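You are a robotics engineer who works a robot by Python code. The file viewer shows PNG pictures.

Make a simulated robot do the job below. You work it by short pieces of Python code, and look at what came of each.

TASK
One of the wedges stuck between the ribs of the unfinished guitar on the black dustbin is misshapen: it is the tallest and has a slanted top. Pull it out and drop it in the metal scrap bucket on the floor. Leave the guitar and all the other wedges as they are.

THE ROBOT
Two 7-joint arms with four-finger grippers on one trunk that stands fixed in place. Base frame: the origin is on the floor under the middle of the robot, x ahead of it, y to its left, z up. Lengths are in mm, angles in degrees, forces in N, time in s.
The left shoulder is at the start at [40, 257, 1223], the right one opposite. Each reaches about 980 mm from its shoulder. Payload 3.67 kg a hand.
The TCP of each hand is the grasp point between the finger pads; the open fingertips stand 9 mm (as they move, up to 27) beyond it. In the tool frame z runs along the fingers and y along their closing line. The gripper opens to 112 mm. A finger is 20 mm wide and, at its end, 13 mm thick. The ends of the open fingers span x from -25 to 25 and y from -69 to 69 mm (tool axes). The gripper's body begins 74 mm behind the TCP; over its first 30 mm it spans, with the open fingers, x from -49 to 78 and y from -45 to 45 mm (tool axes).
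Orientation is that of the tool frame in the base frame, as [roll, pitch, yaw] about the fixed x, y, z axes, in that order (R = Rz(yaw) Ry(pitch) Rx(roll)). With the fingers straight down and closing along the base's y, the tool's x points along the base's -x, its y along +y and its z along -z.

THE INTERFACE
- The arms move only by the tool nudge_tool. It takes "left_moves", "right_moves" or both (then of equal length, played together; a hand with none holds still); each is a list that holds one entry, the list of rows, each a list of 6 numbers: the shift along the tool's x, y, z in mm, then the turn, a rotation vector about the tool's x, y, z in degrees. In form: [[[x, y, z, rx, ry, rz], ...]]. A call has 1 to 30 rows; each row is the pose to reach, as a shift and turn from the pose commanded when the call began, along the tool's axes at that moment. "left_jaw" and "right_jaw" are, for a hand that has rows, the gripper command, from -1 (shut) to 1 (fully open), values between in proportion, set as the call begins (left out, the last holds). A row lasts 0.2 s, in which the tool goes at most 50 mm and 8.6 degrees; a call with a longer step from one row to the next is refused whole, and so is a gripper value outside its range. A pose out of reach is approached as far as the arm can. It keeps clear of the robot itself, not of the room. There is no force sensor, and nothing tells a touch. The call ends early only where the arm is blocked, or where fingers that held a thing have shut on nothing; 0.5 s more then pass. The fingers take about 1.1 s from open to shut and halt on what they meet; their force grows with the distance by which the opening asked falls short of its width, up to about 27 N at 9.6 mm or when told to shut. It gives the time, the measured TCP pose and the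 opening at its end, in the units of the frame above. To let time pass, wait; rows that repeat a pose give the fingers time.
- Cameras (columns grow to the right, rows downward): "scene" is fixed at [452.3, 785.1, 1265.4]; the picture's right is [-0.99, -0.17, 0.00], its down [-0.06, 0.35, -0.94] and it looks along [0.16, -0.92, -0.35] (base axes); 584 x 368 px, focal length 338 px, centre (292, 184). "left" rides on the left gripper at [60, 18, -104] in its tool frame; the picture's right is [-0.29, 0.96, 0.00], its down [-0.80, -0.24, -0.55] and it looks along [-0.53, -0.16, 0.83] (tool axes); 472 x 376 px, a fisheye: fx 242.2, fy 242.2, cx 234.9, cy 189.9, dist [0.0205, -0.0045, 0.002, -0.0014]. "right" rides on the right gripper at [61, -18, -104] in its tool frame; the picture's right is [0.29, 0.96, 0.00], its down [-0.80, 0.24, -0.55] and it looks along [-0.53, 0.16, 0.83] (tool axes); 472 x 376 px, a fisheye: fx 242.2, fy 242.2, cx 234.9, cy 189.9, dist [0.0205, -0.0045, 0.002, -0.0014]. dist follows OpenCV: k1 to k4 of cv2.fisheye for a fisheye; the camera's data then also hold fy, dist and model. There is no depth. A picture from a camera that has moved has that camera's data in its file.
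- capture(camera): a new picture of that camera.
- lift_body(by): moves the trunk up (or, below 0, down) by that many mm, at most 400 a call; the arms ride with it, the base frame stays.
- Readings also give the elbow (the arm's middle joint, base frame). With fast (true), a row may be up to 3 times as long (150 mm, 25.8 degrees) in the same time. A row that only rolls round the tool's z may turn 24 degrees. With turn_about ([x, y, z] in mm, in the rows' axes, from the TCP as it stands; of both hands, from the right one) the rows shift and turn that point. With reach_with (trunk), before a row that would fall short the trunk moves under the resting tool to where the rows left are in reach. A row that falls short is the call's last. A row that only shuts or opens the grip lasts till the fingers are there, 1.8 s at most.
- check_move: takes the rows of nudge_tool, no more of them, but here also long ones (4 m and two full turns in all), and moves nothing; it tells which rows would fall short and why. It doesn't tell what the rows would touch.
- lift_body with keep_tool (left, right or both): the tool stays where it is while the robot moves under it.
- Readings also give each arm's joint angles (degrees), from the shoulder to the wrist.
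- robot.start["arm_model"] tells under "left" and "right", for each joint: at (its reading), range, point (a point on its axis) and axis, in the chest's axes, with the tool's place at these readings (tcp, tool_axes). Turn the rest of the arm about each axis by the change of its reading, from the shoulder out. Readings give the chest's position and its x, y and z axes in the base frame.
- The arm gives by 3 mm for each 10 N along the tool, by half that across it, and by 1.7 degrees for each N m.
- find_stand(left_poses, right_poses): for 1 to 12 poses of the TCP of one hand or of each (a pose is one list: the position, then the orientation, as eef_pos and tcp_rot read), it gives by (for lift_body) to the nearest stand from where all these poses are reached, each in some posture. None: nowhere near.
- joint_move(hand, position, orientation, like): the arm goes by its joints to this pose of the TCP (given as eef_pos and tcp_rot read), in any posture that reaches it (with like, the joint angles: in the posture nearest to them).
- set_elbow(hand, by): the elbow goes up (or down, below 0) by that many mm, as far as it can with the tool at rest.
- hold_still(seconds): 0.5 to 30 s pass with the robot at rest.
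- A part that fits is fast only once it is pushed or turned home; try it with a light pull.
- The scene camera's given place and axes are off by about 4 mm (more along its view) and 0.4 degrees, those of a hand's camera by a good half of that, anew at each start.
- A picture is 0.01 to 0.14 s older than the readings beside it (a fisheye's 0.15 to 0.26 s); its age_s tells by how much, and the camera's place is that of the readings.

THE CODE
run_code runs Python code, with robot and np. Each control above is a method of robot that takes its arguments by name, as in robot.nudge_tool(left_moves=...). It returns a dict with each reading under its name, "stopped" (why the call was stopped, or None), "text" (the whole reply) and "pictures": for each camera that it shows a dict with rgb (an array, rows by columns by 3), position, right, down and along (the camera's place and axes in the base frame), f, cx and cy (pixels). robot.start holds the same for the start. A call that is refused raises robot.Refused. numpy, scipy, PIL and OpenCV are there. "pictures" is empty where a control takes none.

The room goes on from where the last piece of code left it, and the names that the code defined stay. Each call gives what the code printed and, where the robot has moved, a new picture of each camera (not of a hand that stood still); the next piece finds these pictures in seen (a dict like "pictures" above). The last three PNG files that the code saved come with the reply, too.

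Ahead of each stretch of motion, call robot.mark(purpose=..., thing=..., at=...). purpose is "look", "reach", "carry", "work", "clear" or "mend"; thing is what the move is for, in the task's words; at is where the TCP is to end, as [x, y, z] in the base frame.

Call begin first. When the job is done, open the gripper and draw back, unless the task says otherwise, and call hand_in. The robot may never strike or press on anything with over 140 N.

Request:
begin()

```text
The code runs in /workdir/runs/start0.
clock: 0.0
left_eef_pos: [507.6, 25.3, 1182.1]
left_tcp_rot: [179.8, 0.0, -180.0]
left_finger_gap: 111.9
left_joint angles: [95.0, 24.9, -70.7, 97.1, -82.7, 110.5, -105.8]
left_elbow: [369.6, 374.7, 1263.4]
right_eef_pos: [416.0, -292.8, 1220.0]
right_tcp_rot: [179.8, -0.1, 179.9]
right_finger_gap: 111.9
right_joint angles: [104.0, 69.5, -71.6, 120.4, -68.5, 113.8, -123.7]
right_elbow: [186.1, -572.3, 1270.6]
trunk travel left (down, up): [-344.0, 170.0]
chest position: [5.3, -1.3, 1221.5]
chest axes: [[1.0, 0.0, -0.0043], [0.0, 1.0, 0.0012], [0.0043, -0.0012, 1.0]]
at 0 s; pictures: scene, right, left
```

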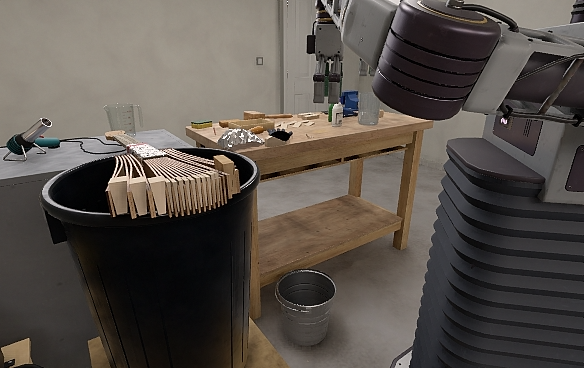

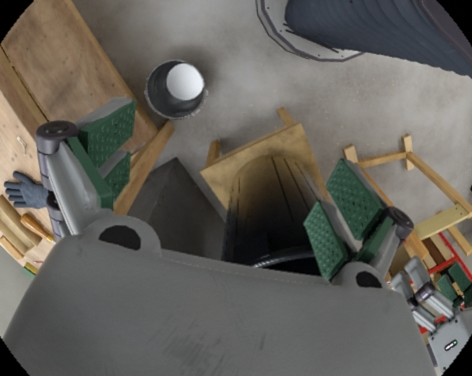

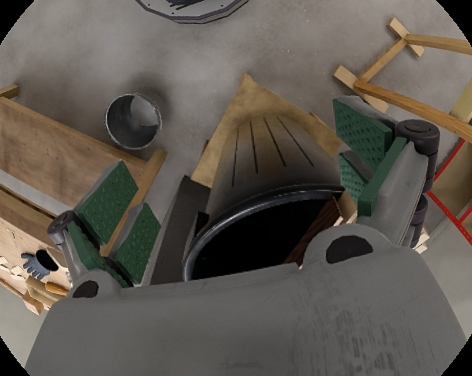

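```python
from PIL import Image
import cv2
print(robot.start.keys())
P=robot.start['pictures']
for k,v in P.items():
    print(k,{a:b for a,b in v.items() if a!='rgb'})
def crop(p,box,s,name):
    im=Image.fromarray(p['rgb'] if isinstance(p,dict) else p).crop(box)
    im=im.resize((im.width*s,im.height*s),Image.BICUBIC); im.save(name)
crop(P['scene'],(90,120,260,230),7,'a.png')
crop(P['scene'],(0,0,584,368),2,'b.png')
crop(P['left'],(0,0,472,376),3,'c.png')
print(robot.start['arm_model'])
```

```text
dict_keys(['stopped', 'text', 'clock', 'left_eef_pos', 'left_tcp_rot', 'left_finger_gap', 'left_joint angles', 'left_elbow', 'right_eef_pos', 'right_tcp_rot', 'right_finger_gap', 'right_joint angles', 'right_elbow', 'trunk travel left (down, up)', 'chest position', 'chest axes', 'pictures', 'arm_model'])
scene {'position': array([ 452.3,  785.1, 1265.4]), 'right': array([-0.9859, -0.1674,  0.    ]), 'down': array([-0.0591,  0.3483, -0.9355]), 'along': array([ 0.1566, -0.9223, -0.3532]), 'f': 338.2, 'cx': 292.0, 'cy': 184.0, 'age_s': 0.02}
right {'position': array([ 356.1, -311.6, 1322.6]), 'right': array([-0.2867,  0.9581,  0.0037]), 'down': array([0.7981, 0.2367, 0.5541]), 'along': array([ 0.5299,  0.1618, -0.8325]), 'f': 242.2, 'cx': 234.9, 'cy': 189.9, 'fy': 242.2, 'dist': array([ 0.0205, -0.0045,  0.002 , -0.0014]), 'model': 'fisheye', 'age_s': 0.232}
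left {'position': array([ 446.6,   42.6, 1286.1]), 'right': array([0.2891, 0.9573, 0.0015]), 'down': array([ 0.7964, -0.2413,  0.5546]), 'along': array([ 0.5313, -0.1592, -0.8322]), 'f': 242.2, 'cx': 234.9, 'cy': 189.9, 'fy': 242.2, 'dist': array([ 0.0205, -0.0045,  0.002 , -0.0014]), 'model': 'fisheye', 'age_s': 0.193}
{'left': {'at': [95.01, 24.91, -70.75, 97.09, -82.7, 110.49, -105.77], 'range': [[-66.0, 170.0], [-23.0, 147.0], [-147.0, 147.0], [2.0, 144.0], [-164.0, 164.0], [-115.0, 115.0], [-172.0, 172.0]], 'point': [[34.7, 182.6, 0.8], [34.7, 258.0, 0.8], [129.9, 302.5, 9.5], [364.0, 378.5, 41.6], [426.6, 273.3, 90.8], [494.9, 28.5, 186.7], [495.4, 28.5, 131.7]], 'axis': [[0.0, -1.0, 0.0012], [-0.0915, 0.0012, 0.9958], [-0.9032, -0.4213, -0.0825], [0.2247, -0.3002, -0.927], [-0.2516, 0.9012, -0.3529], [0.9623, 0.2718, 0.0082], [-0.0087, 0.0007, 1.0]], 'slides': [False, False, False, False, False, False, False], 'tcp': [496.9, 28.3, -34.8], 'tool_axes': [[-1.0, -0.0002, -0.0087], [-0.0001, 1.0, -0.0007], [0.0087, -0.0007, -1.0]]}, 'right': {'at': [104.03, 69.53, -71.64, 120.41, -68.48, 113.82, -123.71], 'range': [[-66.0, 170.0], [-23.0, 147.0], [-147.0, 147.0], [2.0, 144.0], [-164.0, 164.0], [-115.0, 115.0], [-172.0, 172.0]], 'point': [[34.7, -179.6, 1.3], [34.7, -255.0, 1.4], [70.4, -353.8, 10.6], [179.2, -573.5, 49.1], [266.0, -496.9, 112.2], [403.1, -290.2, 223.0], [403.5, -290.2, 168.0]], 'axis': [[0.0, -1.0, 0.0012], [0.2467, -0.0012, -0.9691], [0.3389, -0.9368, 0.0874], [-0.5201, -0.1091, 0.8471], [0.5046, 0.7609, 0.4079], [-0.8318, 0.555, -0.0063], [0.0077, 0.0002, -1.0]], 'slides': [False, False, False, False, False, False, False], 'tcp': [404.8, -290.1, 1.5], 'tool_axes': [[-1.0, -0.0001, -0.0077], [-0.0001, 1.0, 0.0002], [0.0077, 0.0002, -1.0]]}}
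at 0 s; pictures: a.png, b.png, c.png
```

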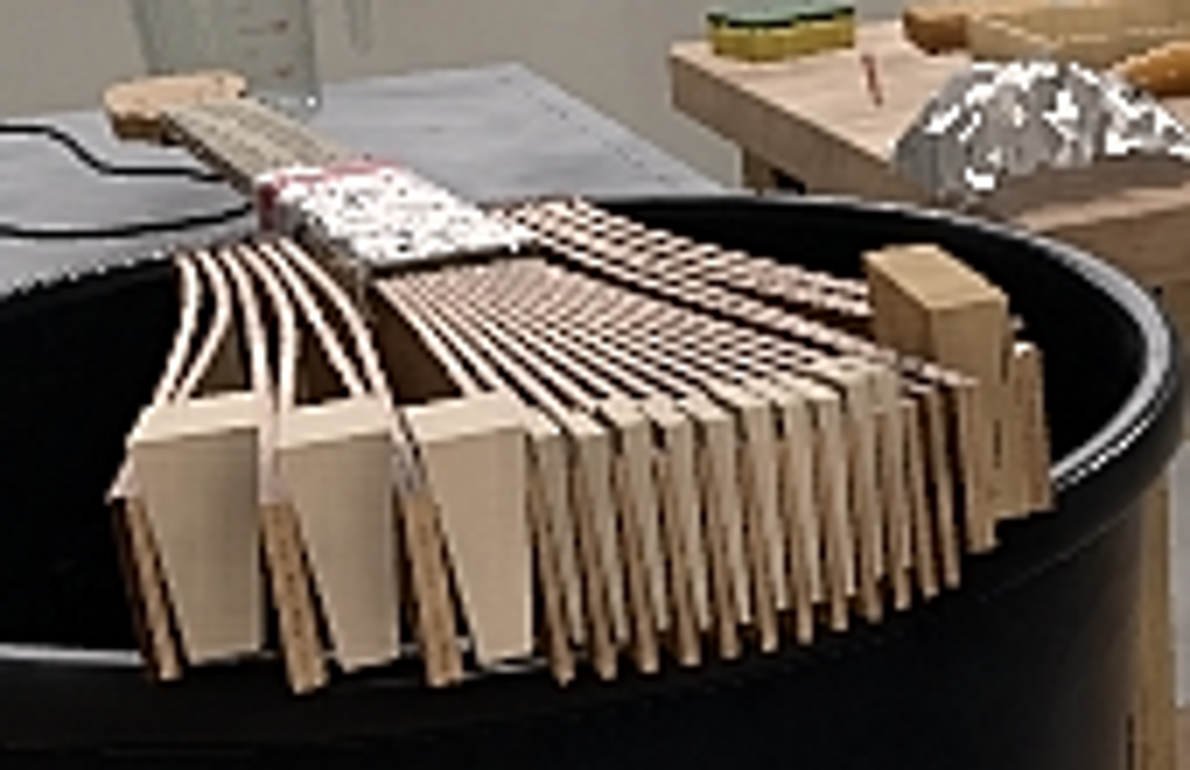

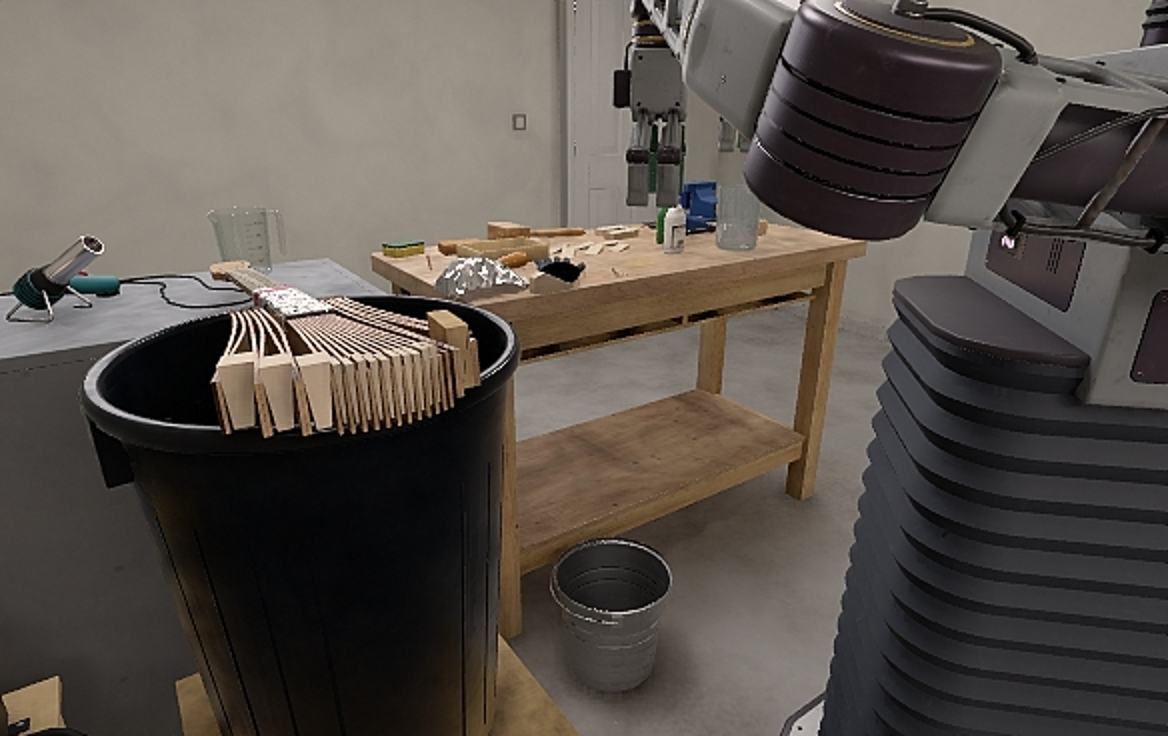

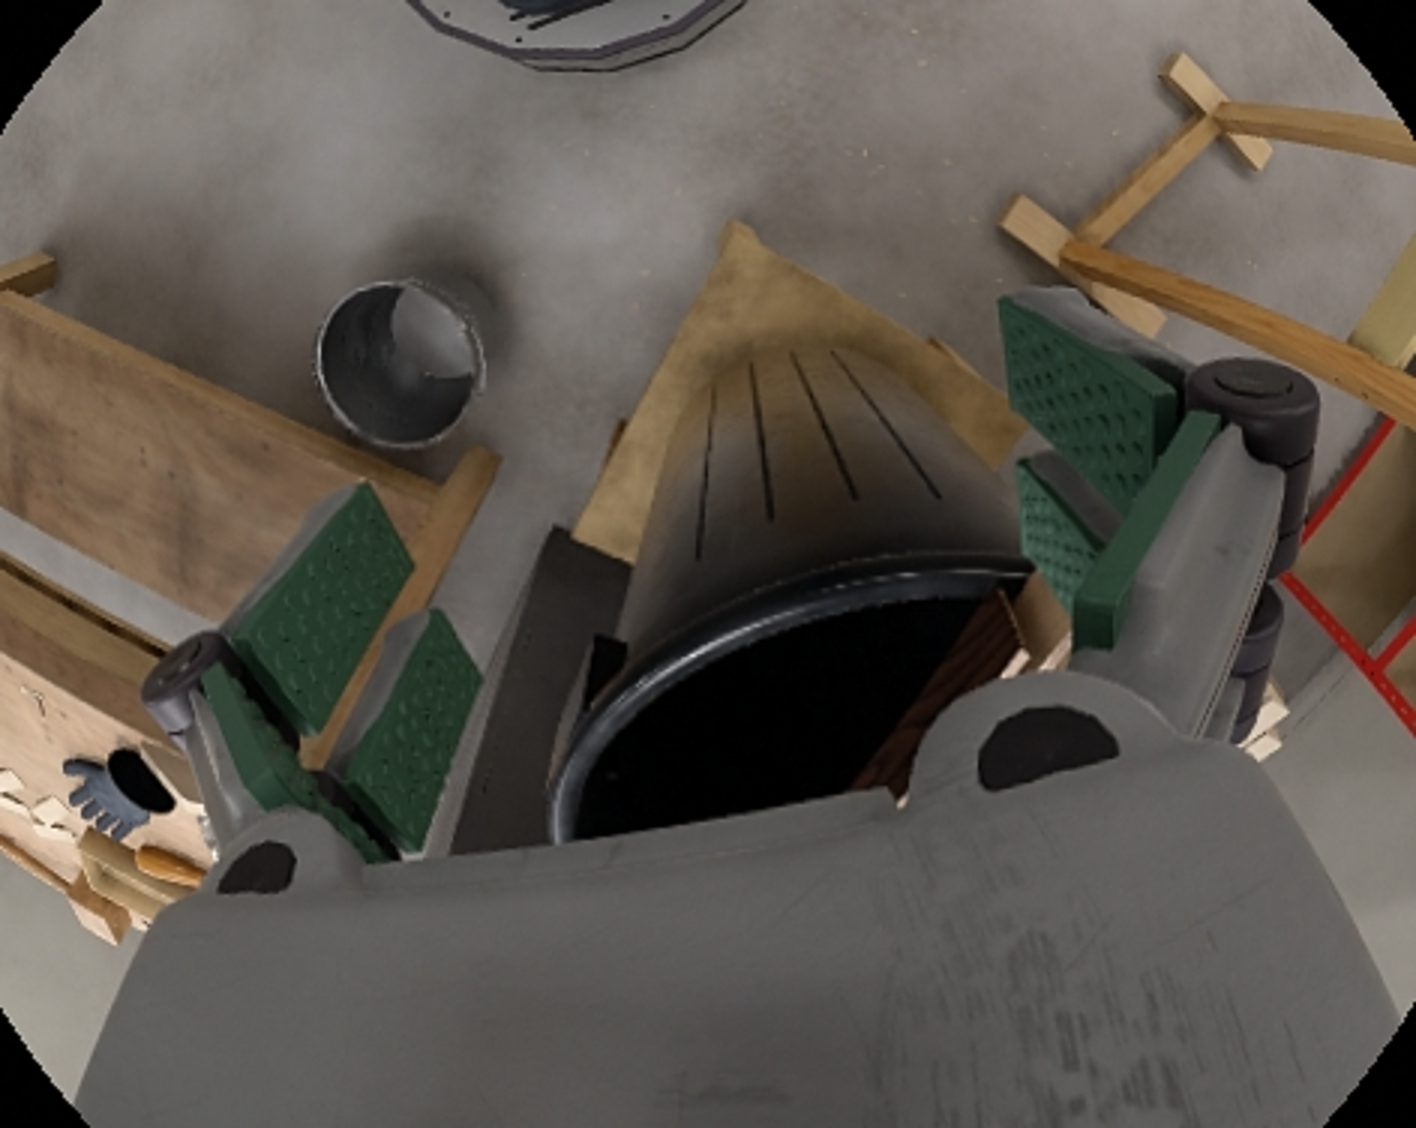

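```python
from scipy.spatial.transform import Rotation as Rot
def ray(p,u,v):
    if p.get('model')=='fisheye':
        K=np.array([[p['f'],0,p['cx']],[0,p['fy'],p['cy']],[0,0,1]])
        x,y=cv2.fisheye.undistortPoints(np.array([[[u,v]]],float),K,np.array(p['dist'],float))[0,0]
    else:
        x=(u-p['cx'])/p['f'];y=(v-p['cy'])/p['f']
    d=x*p['right']+y*p['down']+p['along']
    return np.array(p['position'],float),d/np.linalg.norm(d)
def proj(p,X):
    X=np.atleast_2d(X).astype(float)-p['position']
    c=np.stack([X@p['right'],X@p['down'],X@p['along']],1)
    if p.get('model')=='fisheye':
        r=np.hypot(c[:,0],c[:,1]);th=np.arctan2(r,c[:,2]);k=p['dist']
        td=th*(1+k[0]*th**2+k[1]*th**4+k[2]*th**6+k[3]*th**8)
        return np.stack([p['cx']+p['f']*td*c[:,0]/r,p['cy']+p['fy']*td*c[:,1]/r],1)
    return np.stack([p['cx']+p['f']*c[:,0]/c[:,2],p['cy']+p['f']*c[:,1]/c[:,2]],1)
def tri(*rs):
    A=np.zeros((3,3));b=np.zeros(3)
    for o,d in rs:
        M=np.eye(3)-np.outer(d,d);A+=M;b+=M@o
    X=np.linalg.solve(A,b)
    return X,[round(float(np.linalg.norm(np.cross(X-o,d))),1) for o,d in rs]
def atz(p,u,v,z):
    o,d=ray(p,u,v);return o+d*(z-o[2])/d[2]
def avg(cam,n=6):
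    ps=[robot.capture(camera=cam)['pictures'][cam] for i in range(n)]
    p=dict(ps[-1]);p['rgb']=np.mean([q['rgb'].astype(float) for q in ps],0).round().astype(np.uint8);return p
S0=avg('scene');L0=avg('left');R0=avg('right')
crop(S0,(190,140,260,210),14,'a.png')
crop(L0,(300,160,440,270),8,'b.png')
crop(R0,(0,0,472,376),3,'c.png')
```

```text
at 0 s; pictures: a.png, b.png, c.png
```

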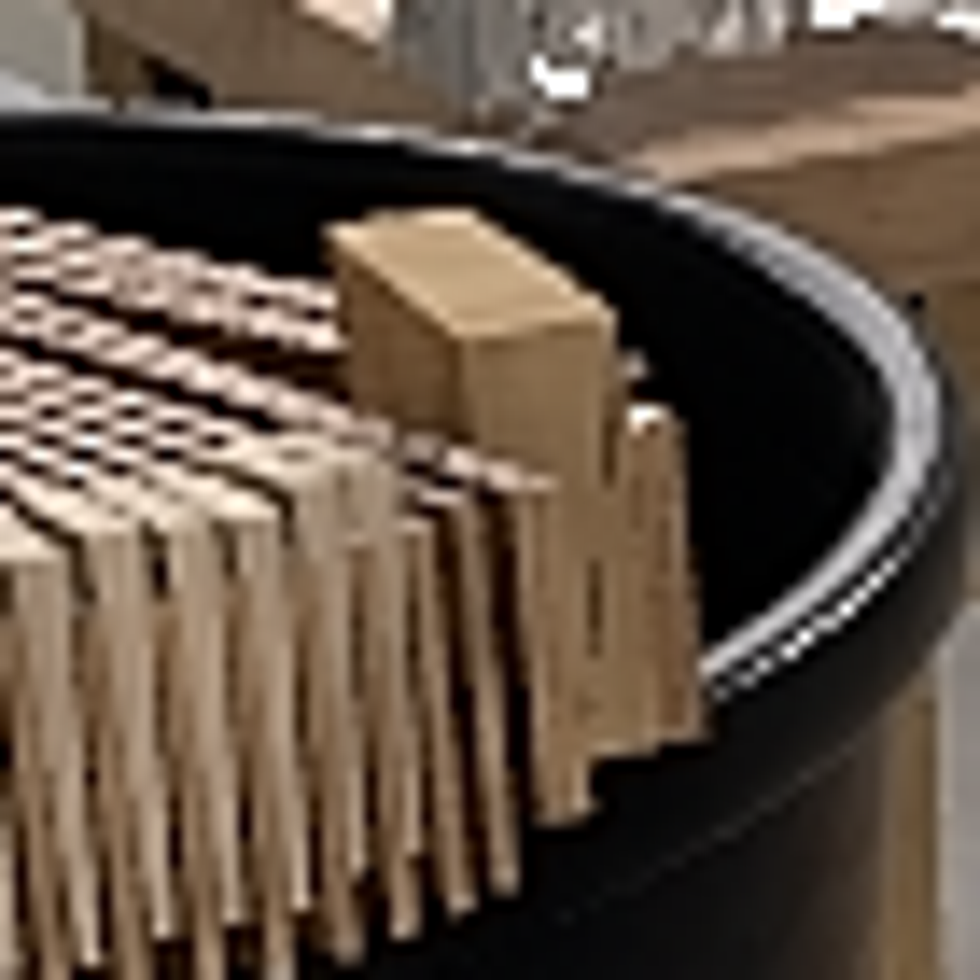

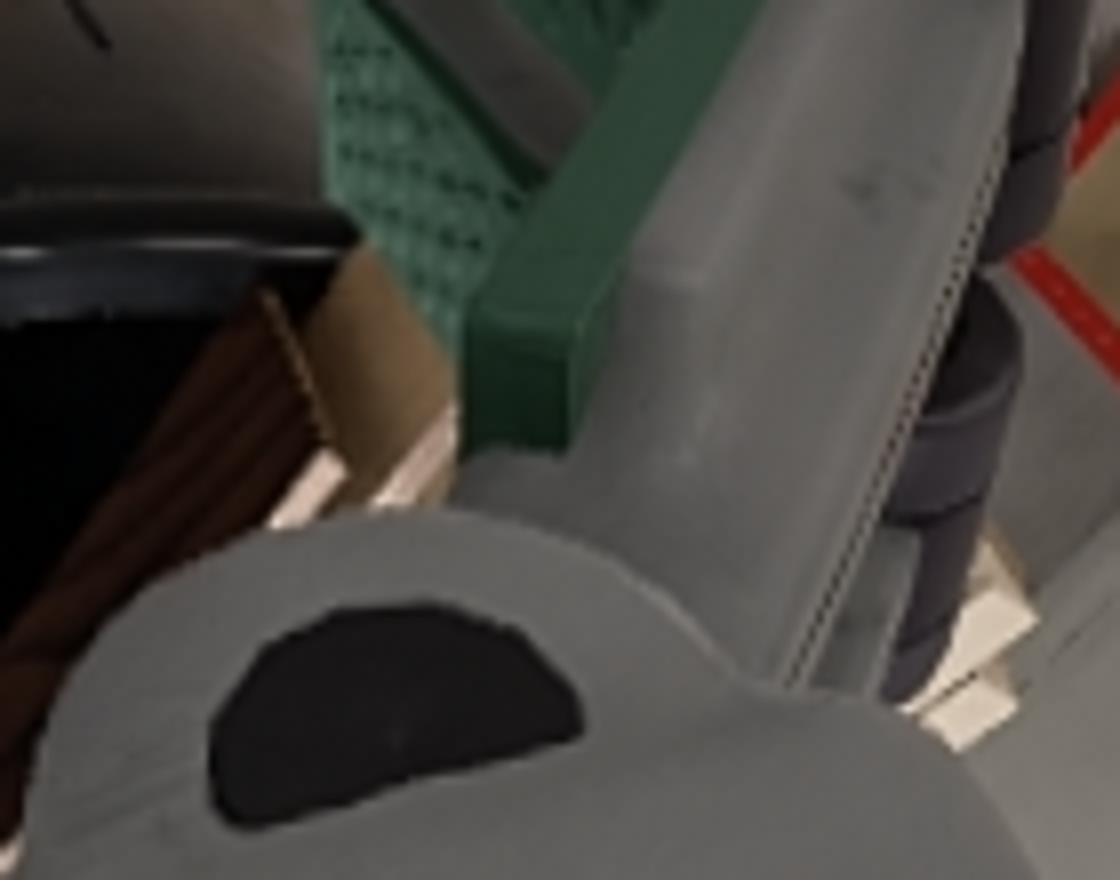

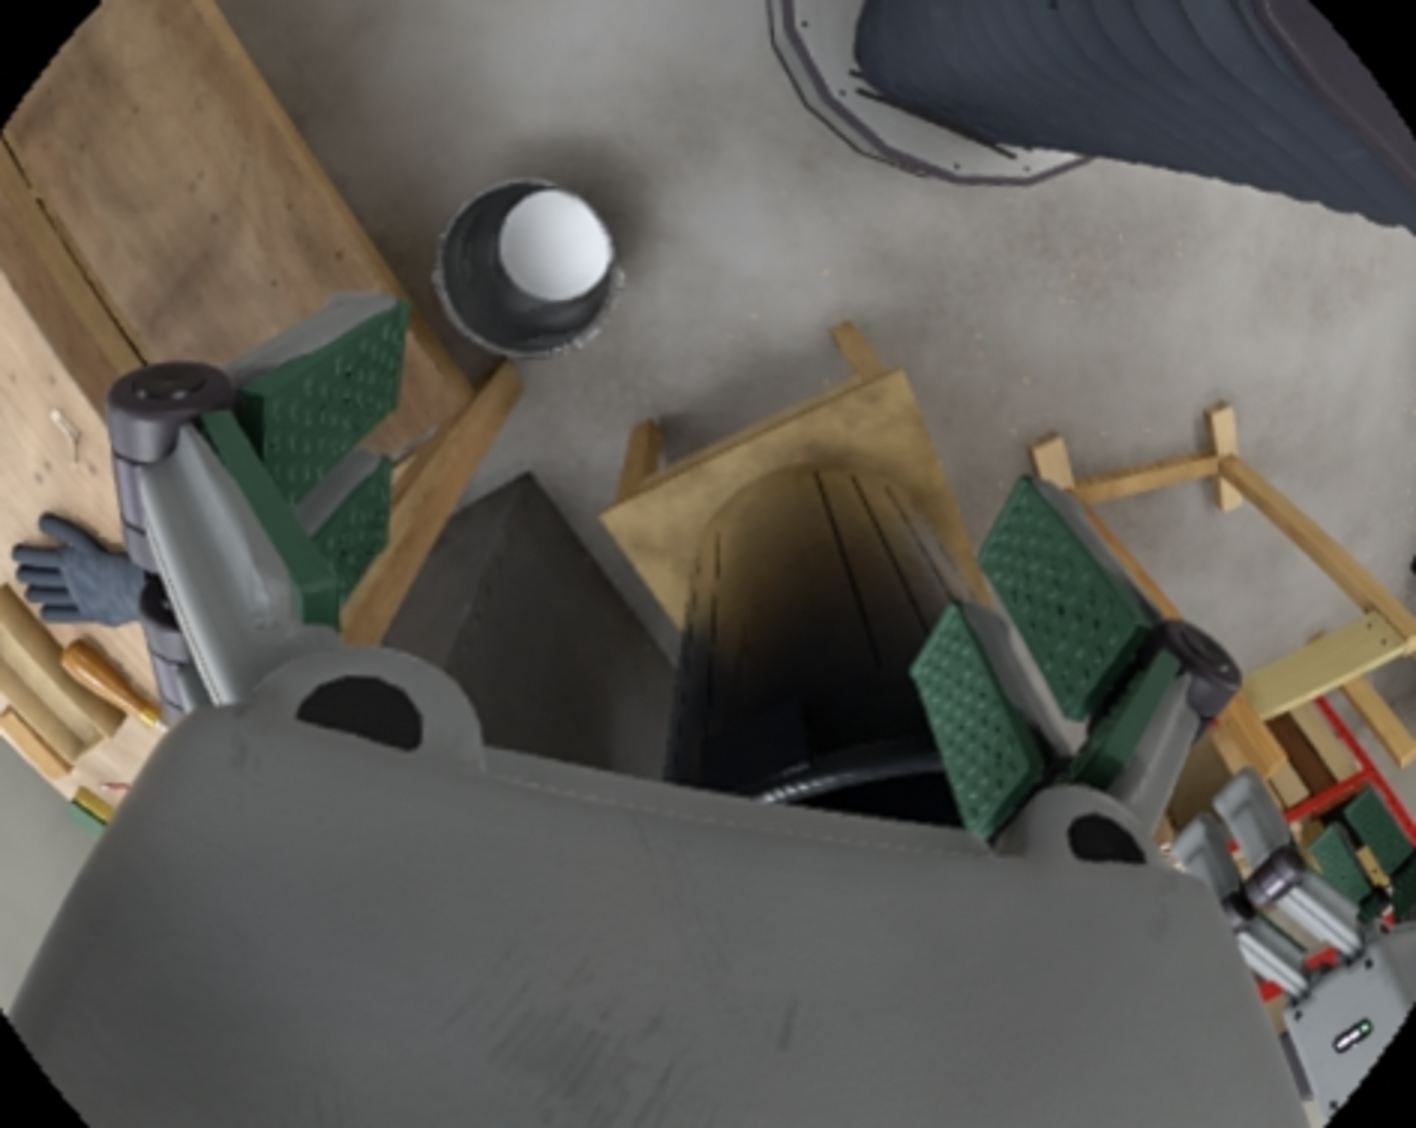

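```python
from scipy.optimize import least_squares
print('bucket',tri(ray(S0,305.3,287.5),ray(L0,400/3-.5,363/3-.5),ray(R0,528/3-.5,268/3-.5)))
def fitcirc(obs,x0):
    def res(x):
        return [np.hypot(*(atz(p,u,v,x[2])[:2]-x[:2]))-x[3] for p,u,v in obs]
    r=least_squares(res,x0);return r.x,np.round(r.fun,1)
obs=[(R0,u/3-.5,v/3-.5) for u,v in [(528,180),(438,268),(530,356),(618,268)]]+[(L0,u/3-.5,v/3-.5) for u,v in [(400,281),(316,362),(400,447),(484,362)]]+[(S0,u/2-.5,v/2-.5) for u,v in [(551,578),(672,574),(612,539),(612,616)]]
print(fitcirc(obs,[600,-500,250,120]))
obs=[(L0,u/3-.5,v/3-.5) for u,v in [(562,800),(600,720),(700,645),(800,600),(900,577),(1000,572)]]+[(S0,190+u/14-.5,140+v/14-.5) for u,v in [(920,420),(800,610),(700,205),(400,135)]]+[(S0,u/2-.5,v/2-.5) for u,v in [(90,385),(150,420),(200,428),(150,335)]]
print(fitcirc(obs,[750,100,900,250]))
for z in [980,1000,1020,1040,1060]:
    print(z,[atz(S0,190+u/14-.5,140+v/14-.5,z).round() for u,v in [(328,228),(470,210),(612,315),(460,338)]])
# end of the outermost rib
print(tri(ray(S0,190+635/14-.5,140+362/14-.5),ray(L0,300+335/8-.5,160+460/8-.5)))
```

```text
bucket (array([ 602.28069607, -502.0277198 ,  258.12813893]), [8.2, 8.8, 6.6])
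(array([ 603.49209866, -502.97461919,  266.20622605,  137.8891964 ]), array([ 0. ,  2.1, -9.2, -6.1,  2.1, -1.3, -5.8, 10.8,  7.2, -2.5,  4.9,
       -2.2]))
(array([909.16456572,  47.23534523, 994.32839656, 242.19357208]), array([-1.1,  3.5,  3.3,  4.9,  4.8,  4.5, -8.7, -5.1, -4.7, -0.2,  0.1,
       -4.2, -0.7,  3.6]))
980 [array([ 859., -161.,  980.]), array([ 833., -180.,  980.]), array([ 776., -109.,  980.]), array([801., -89., 980.])]
1000 [array([ 830.,  -95., 1000.]), array([ 807., -112., 1000.]), array([ 754.,  -46., 1000.]), array([ 777.,  -27., 1000.])]
1020 [array([ 802.,  -28., 1020.]), array([ 780.,  -45., 1020.]), array([ 731.,   16., 1020.]), array([ 752.,   34., 1020.])]
1040 [array([ 773.,   38., 1040.]), array([ 753.,   23., 1040.]), array([ 708.,   79., 1040.]), array([ 728.,   95., 1040.])]
1060 [array([ 745.,  104., 1060.]), array([ 727.,   90., 1060.]), array([ 685.,  142., 1060.]), array([ 704.,  156., 1060.])]
(array([ 687.30660926,  125.04703109, 1046.46272496]), [1.3, 1.3])
at 0 s; pictures: none, as the robot has not moved
```

```python
def Rof(rpy): return Rot.from_euler('xyz',rpy,degrees=True).as_matrix()
def rpy(R): return Rot.from_matrix(R).as_euler('xyz',degrees=True)
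def frame(z,y):
    z=np.array(z,float);z/=np.linalg.norm(z);y=np.array(y,float);y-=z*(y@z);y/=np.linalg.norm(y)
    return np.stack([np.cross(y,z),y,z],1)
def pose(p,R): return [float(a) for a in list(p)+list(rpy(R))]
def fs(hand,ps):
    try:
        r=robot.find_stand(**{hand+'_poses':ps});return r['text']
    except robot.Refused as e: return 'REF '+str(e)
W=np.array([715,140,1060.])
n=np.array([.79,.61,0]);l=np.array([.61,-.79,0]);dn=np.array([0,0,-1.])
print('L vertical',fs('left',[pose(W,frame(dn,n))]))
print('R vertical',fs('right',[pose(W,frame(dn,n))]))
print('R vertical',fs('right',[pose(W,frame(dn,-n))]))
for t in [10,20,30,45]:
    z=dn*np.cos(np.radians(t))+n*np.sin(np.radians(t))
    print('R tilt n',t,fs('right',[pose(W,frame(z,-l))]))
for t in [20,40,60,80]:
    z=dn*np.cos(np.radians(t))-l*np.sin(np.radians(t))
    print('R tilt l',t,fs('right',[pose(W,frame(z,-n))]))
d=np.array([.6,-.8,0])
for t in [0,30,60,90]:
  for zz in [500,700,900]:
    z=dn*np.cos(np.radians(t))+d*np.sin(np.radians(t))
    print('L bucket',t,zz,fs('left',[pose([585,-480,zz],frame(z,n))]))
```

```text
L vertical by: 0.0
R vertical by: None
R vertical by: None
R tilt n 10 by: None
R tilt n 20 by: 100.0
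R tilt n 30 by: 100.0
R tilt n 45 by: 100.0
R tilt l 20 by: None
R tilt l 40 by: None
R tilt l 60 by: None
R tilt l 80 by: None
L bucket 0 500 by: None
L bucket 0 700 by: None
L bucket 0 900 by: None
L bucket 30 500 by: None
L bucket 30 700 by: None
L bucket 30 900 by: None
L bucket 60 500 by: None
L bucket 60 700 by: None
L bucket 60 900 by: None
code4:27: UserWarning: Gimbal lock detected. Setting third angle to zero since it is not possible to uniquely determine all angles.
  print('L bucket',t,zz,fs('left',[pose([585,-480,zz],frame(z,n))]))
L bucket 90 500 by: None
L bucket 90 700 by: None
L bucket 90 900 by: None
at 0 s; pictures: scene
```

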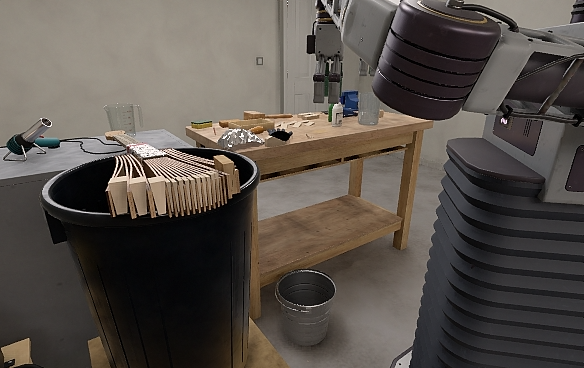

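```python
st=robot.start
def cur(h): return np.array(st[h+'_eef_pos'],float),Rof(st[h+'_tcp_rot'])
def rows_from(h,poses):
    p0,R0_=cur(h)
    return [[float(a) for a in list(R0_.T@(np.array(p)-p0))+list(Rot.from_matrix(R0_.T@R).as_rotvec(degrees=True))] for p,R in poses]
def ease(N):
    t=np.arange(1,N+1)/N;return .5-.5*np.cos(np.pi*t)
def path(h,p1,R1,N=None,via=None,v=42,w=7.5):
    p0,R0_=cur(h);p1=np.array(p1,float);rv=Rot.from_matrix(R0_.T@R1).as_rotvec()
    c=(p0+p1)/2 if via is None else np.array(via,float)
    L=np.linalg.norm(c-p0)+np.linalg.norm(p1-c)
    if N is None: N=int(max(2,np.ceil(1.57*max(L/v,np.degrees(np.linalg.norm(rv))/w))))
    return [((1-s)**2*p0+2*s*(1-s)*c+s*s*p1,R0_@Rot.from_rotvec(rv*s).as_matrix()) for s in ease(N)]
def chk(h,ps): return robot.check_move(**{h+'_moves':[rows_from(h,ps)]})['text']
def go(h,ps,jaw=None,**kw):
    global st
    a={h+'_moves':[rows_from(h,ps)]}
    if jaw is not None:a[h+'_jaw']=jaw
    st=robot.nudge_tool(**a,**kw);print(st['stopped'],st['text'])
t=np.radians(25)
RL=frame(dn*np.cos(t)+l*np.sin(t),n);pL=W-170*l;pL[2]=1160
ps=path('left',pL,RL);c=chk('left',ps);print(pL,len(ps),c)
```

```text
[ 611.3  274.3 1160. ] 13 left hand would fall short: row 10, 11, 12, 13 (row 10: joint 7 at its end (1 is at the shoulder); short by 25.0 mm and 6.0 degrees; another posture of the arm reaches the last pose; with reach_with the robot looks for a place from which the rows are in reach)
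at 0 s; pictures: scene
```

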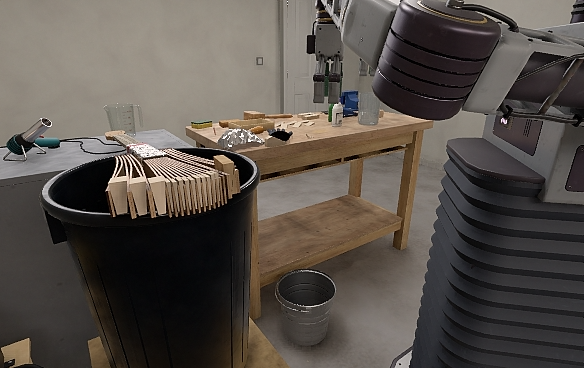

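```python
camrel={}
for h,pp in [('left',L0),('right',R0)]:
    p0,Rr=cur(h);camrel[h]=(pp,Rr.T@(pp['position']-p0),[Rr.T@pp[k] for k in('right','down','along')])
def vcam(h,p,R):
    pp,o,ax=camrel[h];q=dict(pp);q['position']=p+R@o
    for k,a in zip(('right','down','along'),ax):q[k]=R@a
    return q
for yaw,tilt,p in [(-30,20,[580,260,1160]),(-25,15,[570,250,1165]),(-20,15,[565,240,1165]),(-30,10,[590,250,1170])]:
    f=np.array([np.cos(np.radians(yaw)),np.sin(np.radians(yaw)),0]);t=np.radians(tilt)
    R=frame(dn*np.cos(t)+f*np.sin(t),[-f[1],f[0],0])
    print(yaw,tilt,p,proj(vcam('left',np.array(p),R),[W,[850,290,1060]]).round(),chk('left',path('left',p,R)))
```

```text
-30 20 [580, 260, 1160] [[238. 207.]
 [371. 189.]] every row is in reach
-25 15 [570, 250, 1165] [[239. 218.]
 [368. 208.]] every row is in reach
-20 15 [565, 240, 1165] [[236. 217.]
 [362. 215.]] every row is in reach
-30 10 [590, 250, 1170] [[243. 220.]
 [380. 205.]] every row is in reach
at 0 s; pictures: scene
```

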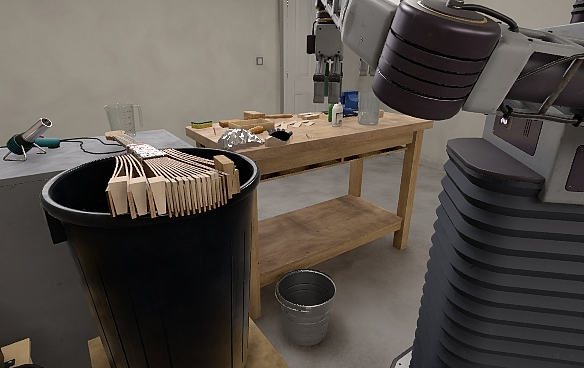

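```python
yaw,tilt,p=-30,20,[585,265,1155]
f=np.array([np.cos(np.radians(yaw)),np.sin(np.radians(yaw)),0]);t=np.radians(tilt)
R=frame(dn*np.cos(t)+f*np.sin(t),[-f[1],f[0],0])
ps=path('left',p,R);c=chk('left',ps);print(c)
if c.startswith('every'):
    robot.mark(purpose='look',thing='misshapen wedge',at=p)
    go('left',ps)
    L1=avg('left');S1=avg('scene')
    crop(L1,(160,140,350,280),7,'a.png')
```

```text
every row is in reach
None clock: 3.0
left_eef_pos: [584.4, 267.4, 1156.5]
left_tcp_rot: [180.0, 20.0, 149.9]
left_finger_gap: 111.9
left_joint angles: [94.8, 63.3, -75.8, 107.7, -87.6, 87.5, -164.8]
left_elbow: [226.2, 555.6, 1245.1]
right_eef_pos: [415.8, -290.6, 1219.3]
right_tcp_rot: [179.9, -0.1, 179.9]
right_finger_gap: 111.9
right_joint angles: [104.0, 69.5, -71.6, 120.2, -68.5, 113.8, -123.8]
right_elbow: [185.1, -574.8, 1267.7]
left joints allow a turn about the tool's z of: [0.0, -330.0]
trunk travel left (down, up): [-344.0, 170.0]
chest position: [5.1, -0.5, 1222.0]
chest axes: [[1.0, 0.0001, -0.004], [-0.0001, 1.0, 0.0], [0.004, 0.0, 1.0]]
at 3 s; pictures: scene, left, a.png
```

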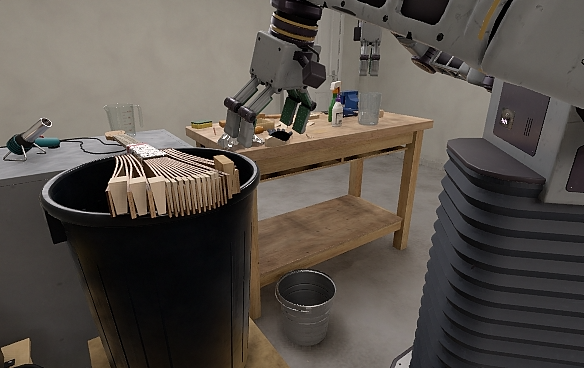

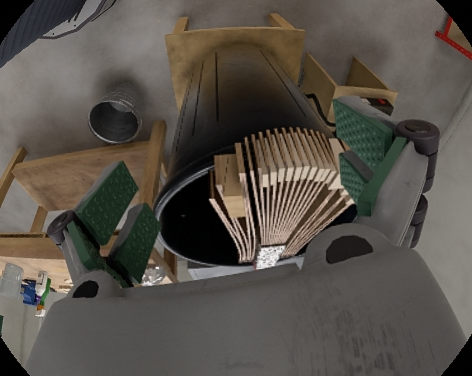

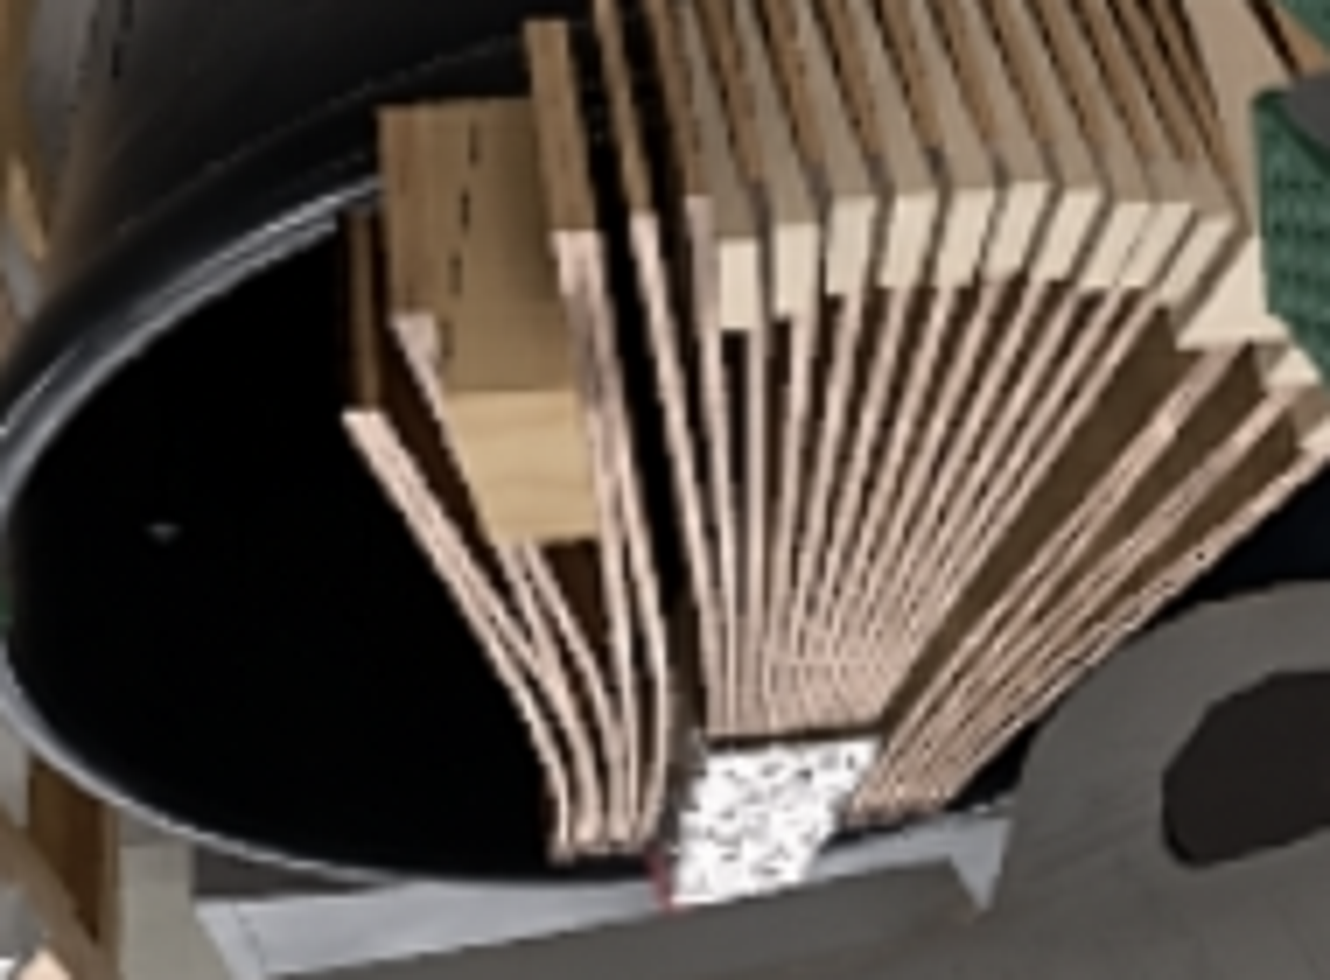

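```python
def Sx(u,v): return ray(S0,190+u/14-.5,140+v/14-.5)
def Lx(u,v): return ray(L1,160+u/7-.5,140+v/7-.5)
pts={'outer+n':((460,338),(582,388)),'outer-n':((612,315),(443,393)),'inner-n':((470,210),(488,545)),'inner+n':((328,228),(597,538)),
'rib1 top':((635,362),(362,412)),'rib2 top':((655,420),(412,316)),'rib3 top':((530,490),(578,233)),'rib3 bot':((570,822),(546,20)),'rib2 bot':((705,735),(380,108)),'rib4top':((480,500),(645,214))}
X={}
for k,(a,b) in pts.items():
    X[k],e=tri(Sx(*a),Lx(*b));print(k,X[k].round(1),e)
crop(L1,(200,135,270,230),12,'a.png')
crop(S1,(95,150,215,230),10,'b.png')
```

```text
outer+n [ 691.   184.9 1068.2] [1.7, 1.7]
outer-n [ 673.9  169.7 1067.8] [1.8, 1.8]
inner-n [ 702.8  148.2 1076. ] [1.4, 1.4]
inner+n [ 719.7  159.9 1075.2] [2.1, 2.1]
rib1 top [ 681.4  140.7 1051.5] [1.6, 1.6]
rib2 top [ 669.3  168.1 1052.2] [1.4, 1.4]
rib3 top [ 676.5  200.6 1052.3] [1.3, 1.3]
rib3 bot [ 673.2  203.4 1004.6] [0.9, 0.9]
rib2 bot [ 664.9  167.9 1004.1] [1.0, 1.0]
rib4top [ 679.3  212.2 1054.7] [1.2, 1.2]
at 3 s; pictures: a.png, b.png
```

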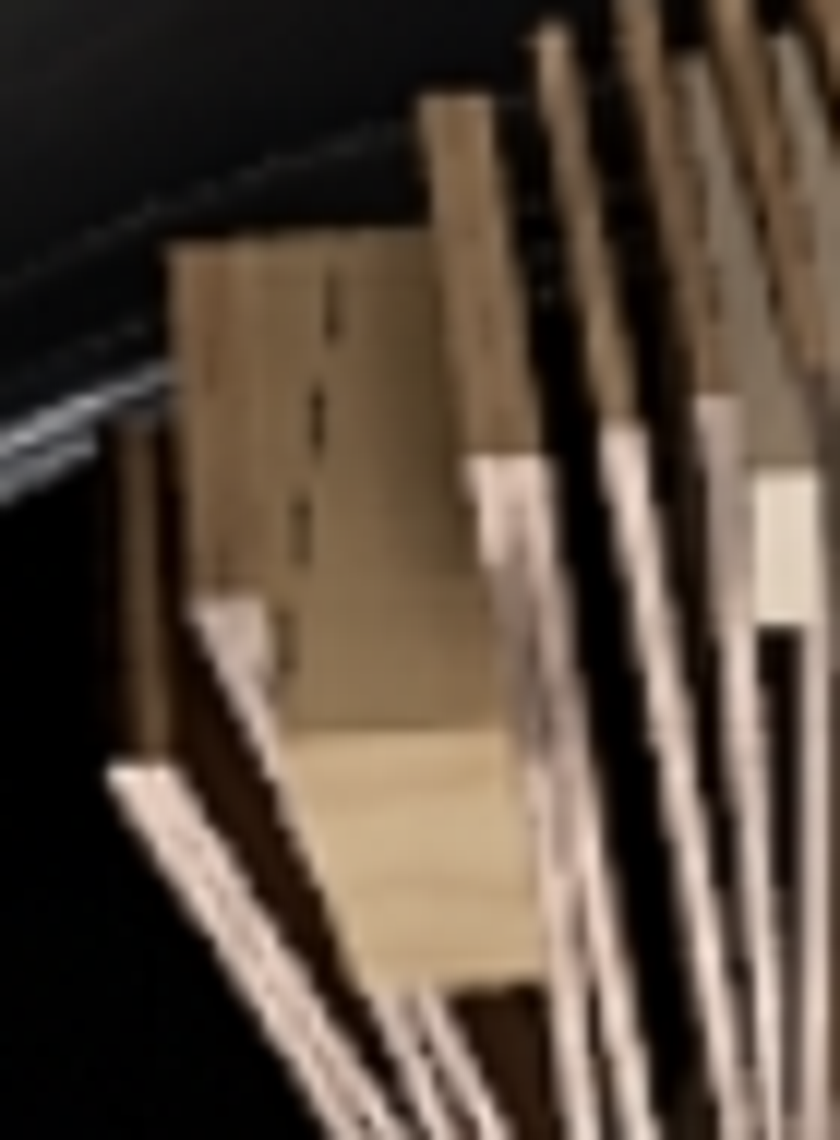

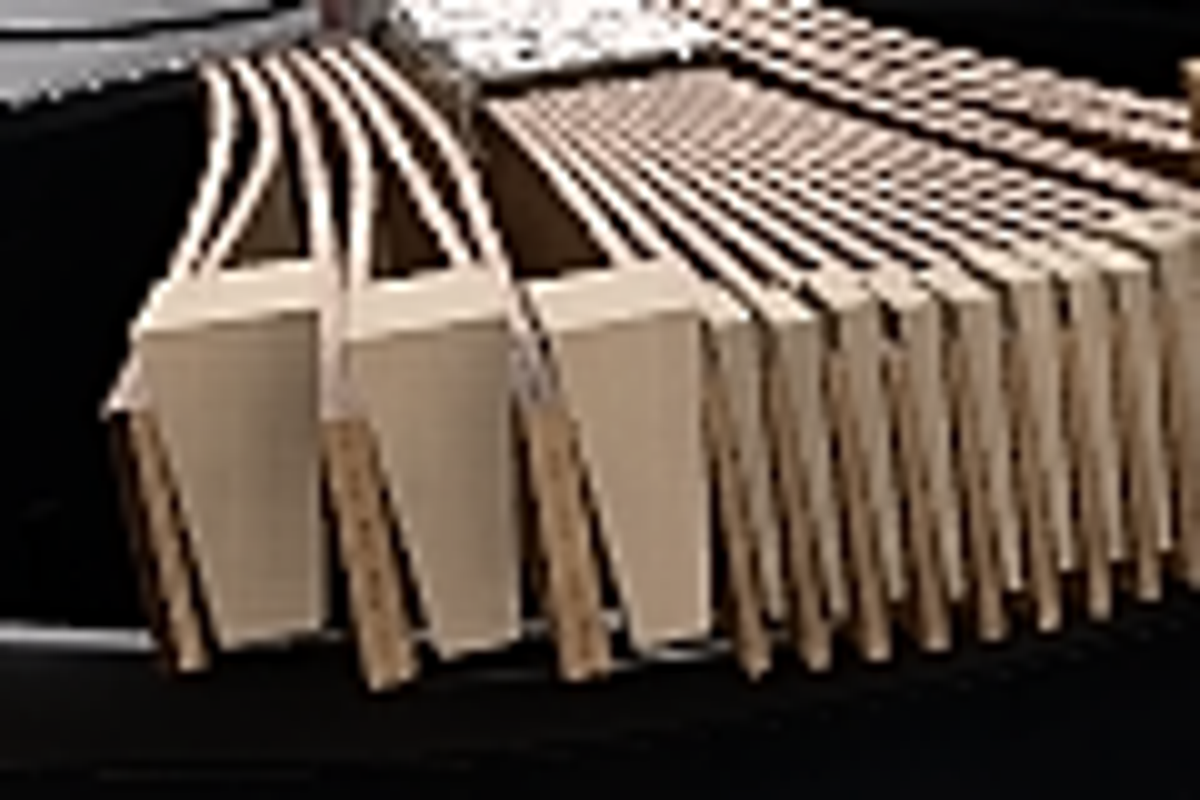

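```python
def corners(x):
    cx,cy,a,Ln,Wd,zo,zi=x[:7]
    l=np.array([np.cos(np.radians(a)),np.sin(np.radians(a)),0]);n=np.array([-l[1],l[0],0]);c=np.array([cx,cy,0])
    return np.array([c-l*Ln/2+n*Wd/2+[0,0,zo],c-l*Ln/2-n*Wd/2+[0,0,zo],c+l*Ln/2-n*Wd/2+[0,0,zi],c+l*Ln/2+n*Wd/2+[0,0,zi]])
oS=np.array([(460,338),(612,315),(470,210),(325,228)])/14+[189.5,139.5]
oL=np.array([(510,727),(278,737),(366,993),(545,982)])/12+[199.5,134.5]
def res(x):
    C=corners(x)
    return np.r_[(proj(S0,C+x[7:10])-oS).ravel()/.4,(proj(L1,C)-oL).ravel()/.5,x[7:10]/5]
r=least_squares(res,[697,166,-40,37,22,1068,1076,0,0,0]);xw=r.x;print(xw.round(1),r.fun.round(1))
# other wedges
S0c=dict(S0);S0c['position']=S0['position']-xw[7:10]
def Sb(u,v): return ray(S0c,95+u/10-.5,150+v/10-.5)
print('thin1 outer',tri(ray(S0c,190+350/14-.5,140+465/14-.5),Lx(740,241)))
print('thin2 outer',tri(ray(S0c,190+240/14-.5,140+515/14-.5),Lx(795,226)))
print('thin3 outer',tri(ray(S0c,190+175/14-.5,140+522/14-.5),Lx(855,202)))
print('big1 inner -n',tri(Sb(668,258),Lx(1180,349)),tri(Sb(520,283),Lx(1180,349)),tri(Sb(520,283),Lx(1255,340)))
for u,v in [(590,682),(390,688),(185,672)]: print('rib bottom',atz(S0c,95+u/10-.5,150+v/10-.5,1004).round())
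a=np.radians(xw[2]);l=np.array([np.cos(a),np.sin(a),0]);n=np.array([-l[1],l[0],0]);W=np.array([xw[0],xw[1],1060])
for t in [8,10,12,14,16,18,20]:
    z=dn*np.cos(np.radians(t))+n*np.sin(np.radians(t));R=frame(z,-l);p=W-26.5*z
    print(t,fs('right',[pose(p,R),pose(p+[0,0,70],R)]))
```

```text
[ 7.0160e+02  1.6010e+02 -3.9100e+01  3.8500e+01  2.2300e+01  1.0617e+03
  1.0691e+03 -1.0000e+00 -5.0000e-01  5.7000e+00] [ 1.6  0.6 -1.2 -0.7 -1.2 -0.7  0.7  1.   0.1 -2.   1.9  1.8 -3.   1.7
  0.9 -1.3 -0.2 -0.1  1.1]
thin1 outer (array([ 696.43346326,  217.61431083, 1054.75536182]), [1.0, 1.0])
thin2 outer (array([ 710.44166912,  220.97728105, 1047.19864684]), [2.1, 2.1])
thin3 outer (array([ 713.69806346,  232.12127793, 1049.00184083]), [3.3, 3.3])
big1 inner -n (array([ 783.87808017,  254.40322244, 1058.00501754]), [0.1, 0.1]) (array([ 816.48912443,  246.38539416, 1043.73795508]), [5.4, 5.4]) (array([ 806.60003454,  263.87438412, 1053.32072041]), [2.0, 2.0])
rib bottom [ 771.  317. 1004.]
rib bottom [ 803.  324. 1004.]
rib bottom [ 841.  325. 1004.]
8 by: None
10 by: None
12 by: None
14 by: None
16 by: None
18 by: 100.0
20 by: 100.0
at 3 s; pictures: scene
```

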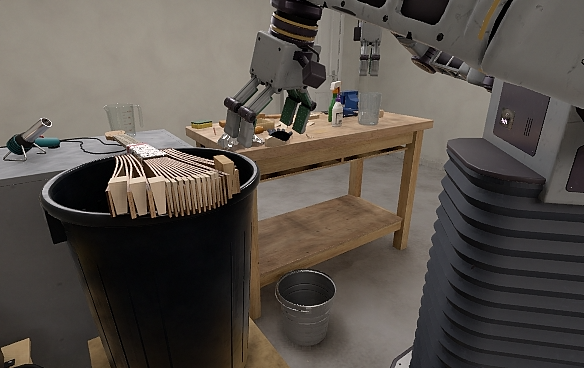

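```python
AM=robot.start['arm_model']
def fk(h,q):
    m=AM[h];R=np.eye(3);t=np.zeros(3);pts=[]
    for i in range(7):
        p=np.array(m['point'][i]);a=np.array(m['axis'][i]);a=a/np.linalg.norm(a)
        pts.append(R@p+t)
        Ri=Rot.from_rotvec(a*np.radians(q[i]-m['at'][i])).as_matrix()
        t=t+R@(p-Ri@p);R=R@Ri
    return R@np.array(m['tcp'])+t,R@np.array(m['tool_axes']).T,np.array(pts)
ch=np.array(st['chest position']);CA=np.array(st['chest axes']).T
print(CA@fk('left',st['left_joint angles'])[0]+ch)
def ik(h,p,R,lift,q0=None):
    rg=np.array(AM[h]['range']);q0=np.array(st[h+'_joint angles'] if q0 is None else q0)
    def res(q):
        pp,RR,_=fk(h,q)
        return np.r_[CA@pp+ch+[0,0,lift]-p,5*Rot.from_matrix(R.T@CA@RR).as_rotvec(degrees=True),.002*(q-q0),.02*np.maximum(0,15-np.minimum(q-rg[:,0],rg[:,1]-q))]
    r=least_squares(res,q0,bounds=(rg[:,0],rg[:,1]));return r.x.round(0),round(np.linalg.norm(r.fun[:6]),1)
for t in [18,20,22]:
  z=dn*np.cos(np.radians(t))+n*np.sin(np.radians(t));R=frame(z,-l);p=np.array([700,162,1052])-26.5*z-14*R[:,0]
  print(t,p.round(),fs('right',[pose(p,R),pose(p+[0,0,70],R)]))
  for lift in [40,70,100]:
    print('  ',lift,ik('right',p,R,lift),ik('right',p+[0,0,70],R,lift))
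d=np.array([.916,-.4,0])
for t in [0,20,35,50]:
  for zz in [300,350,400,500]:
    z=dn*np.cos(np.radians(t))+d*np.sin(np.radians(t))
    print('R bucket',t,zz,fs('right',[pose([595,-497,zz],frame(z,[.4,.916,0]))]))
```

```text
[ 579.06701884  268.6532811  1158.63520927]
18 [ 703.  166. 1082.] by: None
   40 (array([  93.,   -4.,  -92.,   52.,  -90.,   71., -172.]), np.float64(20.2)) (array([  97.,   -4.,  -86.,   51.,  -90.,   77., -172.]), np.float64(24.1))
   70 (array([  92.,   -4.,  -94.,   52.,  -90.,   69., -172.]), np.float64(19.5)) (array([  96.,   -4.,  -89.,   52.,  -90.,   75., -172.]), np.float64(22.0))
   100 (array([  90.,   -4.,  -96.,   52.,  -90.,   66., -172.]), np.float64(19.3)) (array([  94.,   -4.,  -91.,   52.,  -90.,   72., -172.]), np.float64(20.6))
20 [ 703.  165. 1082.] by: 100.0
   40 (array([  93.,   -2.,  -92.,   54.,  -90.,   70., -172.]), np.float64(16.1)) (array([  97.,   -3.,  -87.,   53.,  -90.,   75., -172.]), np.float64(19.9))
   70 (array([  92.,   -3.,  -94.,   54.,  -90.,   67., -172.]), np.float64(15.5)) (array([  95.,   -3.,  -89.,   53.,  -90.,   73., -172.]), np.float64(17.9))
   100 (array([  90.,   -3.,  -96.,   53.,  -90.,   64., -172.]), np.float64(15.3)) (array([  94.,   -2.,  -91.,   54.,  -90.,   70., -172.]), np.float64(16.5))
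22 [ 702.  164. 1082.] by: 100.0
   40 (array([  93.,   -1.,  -92.,   55.,  -90.,   68., -172.]), np.float64(12.2)) (array([  97.,   -2.,  -87.,   54.,  -90.,   74., -172.]), np.float64(15.8))
   70 (array([  92.,   -1.,  -94.,   55.,  -90.,   65., -172.]), np.float64(11.6)) (array([  95.,   -1.,  -89.,   55.,  -90.,   71., -172.]), np.float64(13.9))
   100 (array([  90.,   -2.,  -96.,   55.,  -90.,   62., -172.]), np.float64(11.5)) (array([  94.,   -1.,  -91.,   55.,  -90.,   69., -172.]), np.float64(12.6))
R bucket 0 300 by: None
R bucket 0 350 by: -300.0
R bucket 0 400 by: -300.0
R bucket 0 500 by: -300.0
R bucket 20 300 by: -300.0
R bucket 20 350 by: -300.0
R bucket 20 400 by: -300.0
R bucket 20 500 by: -300.0
R bucket 35 300 by: -300.0
R bucket 35 350 by: -300.0
R bucket 35 400 by: -300.0
R bucket 35 500 by: -200.0
R bucket 50 300 by: -300.0
R bucket 50 350 by: -300.0
R bucket 50 400 by: -300.0
R bucket 50 500 by: -200.0
at 3 s; pictures: scene
```

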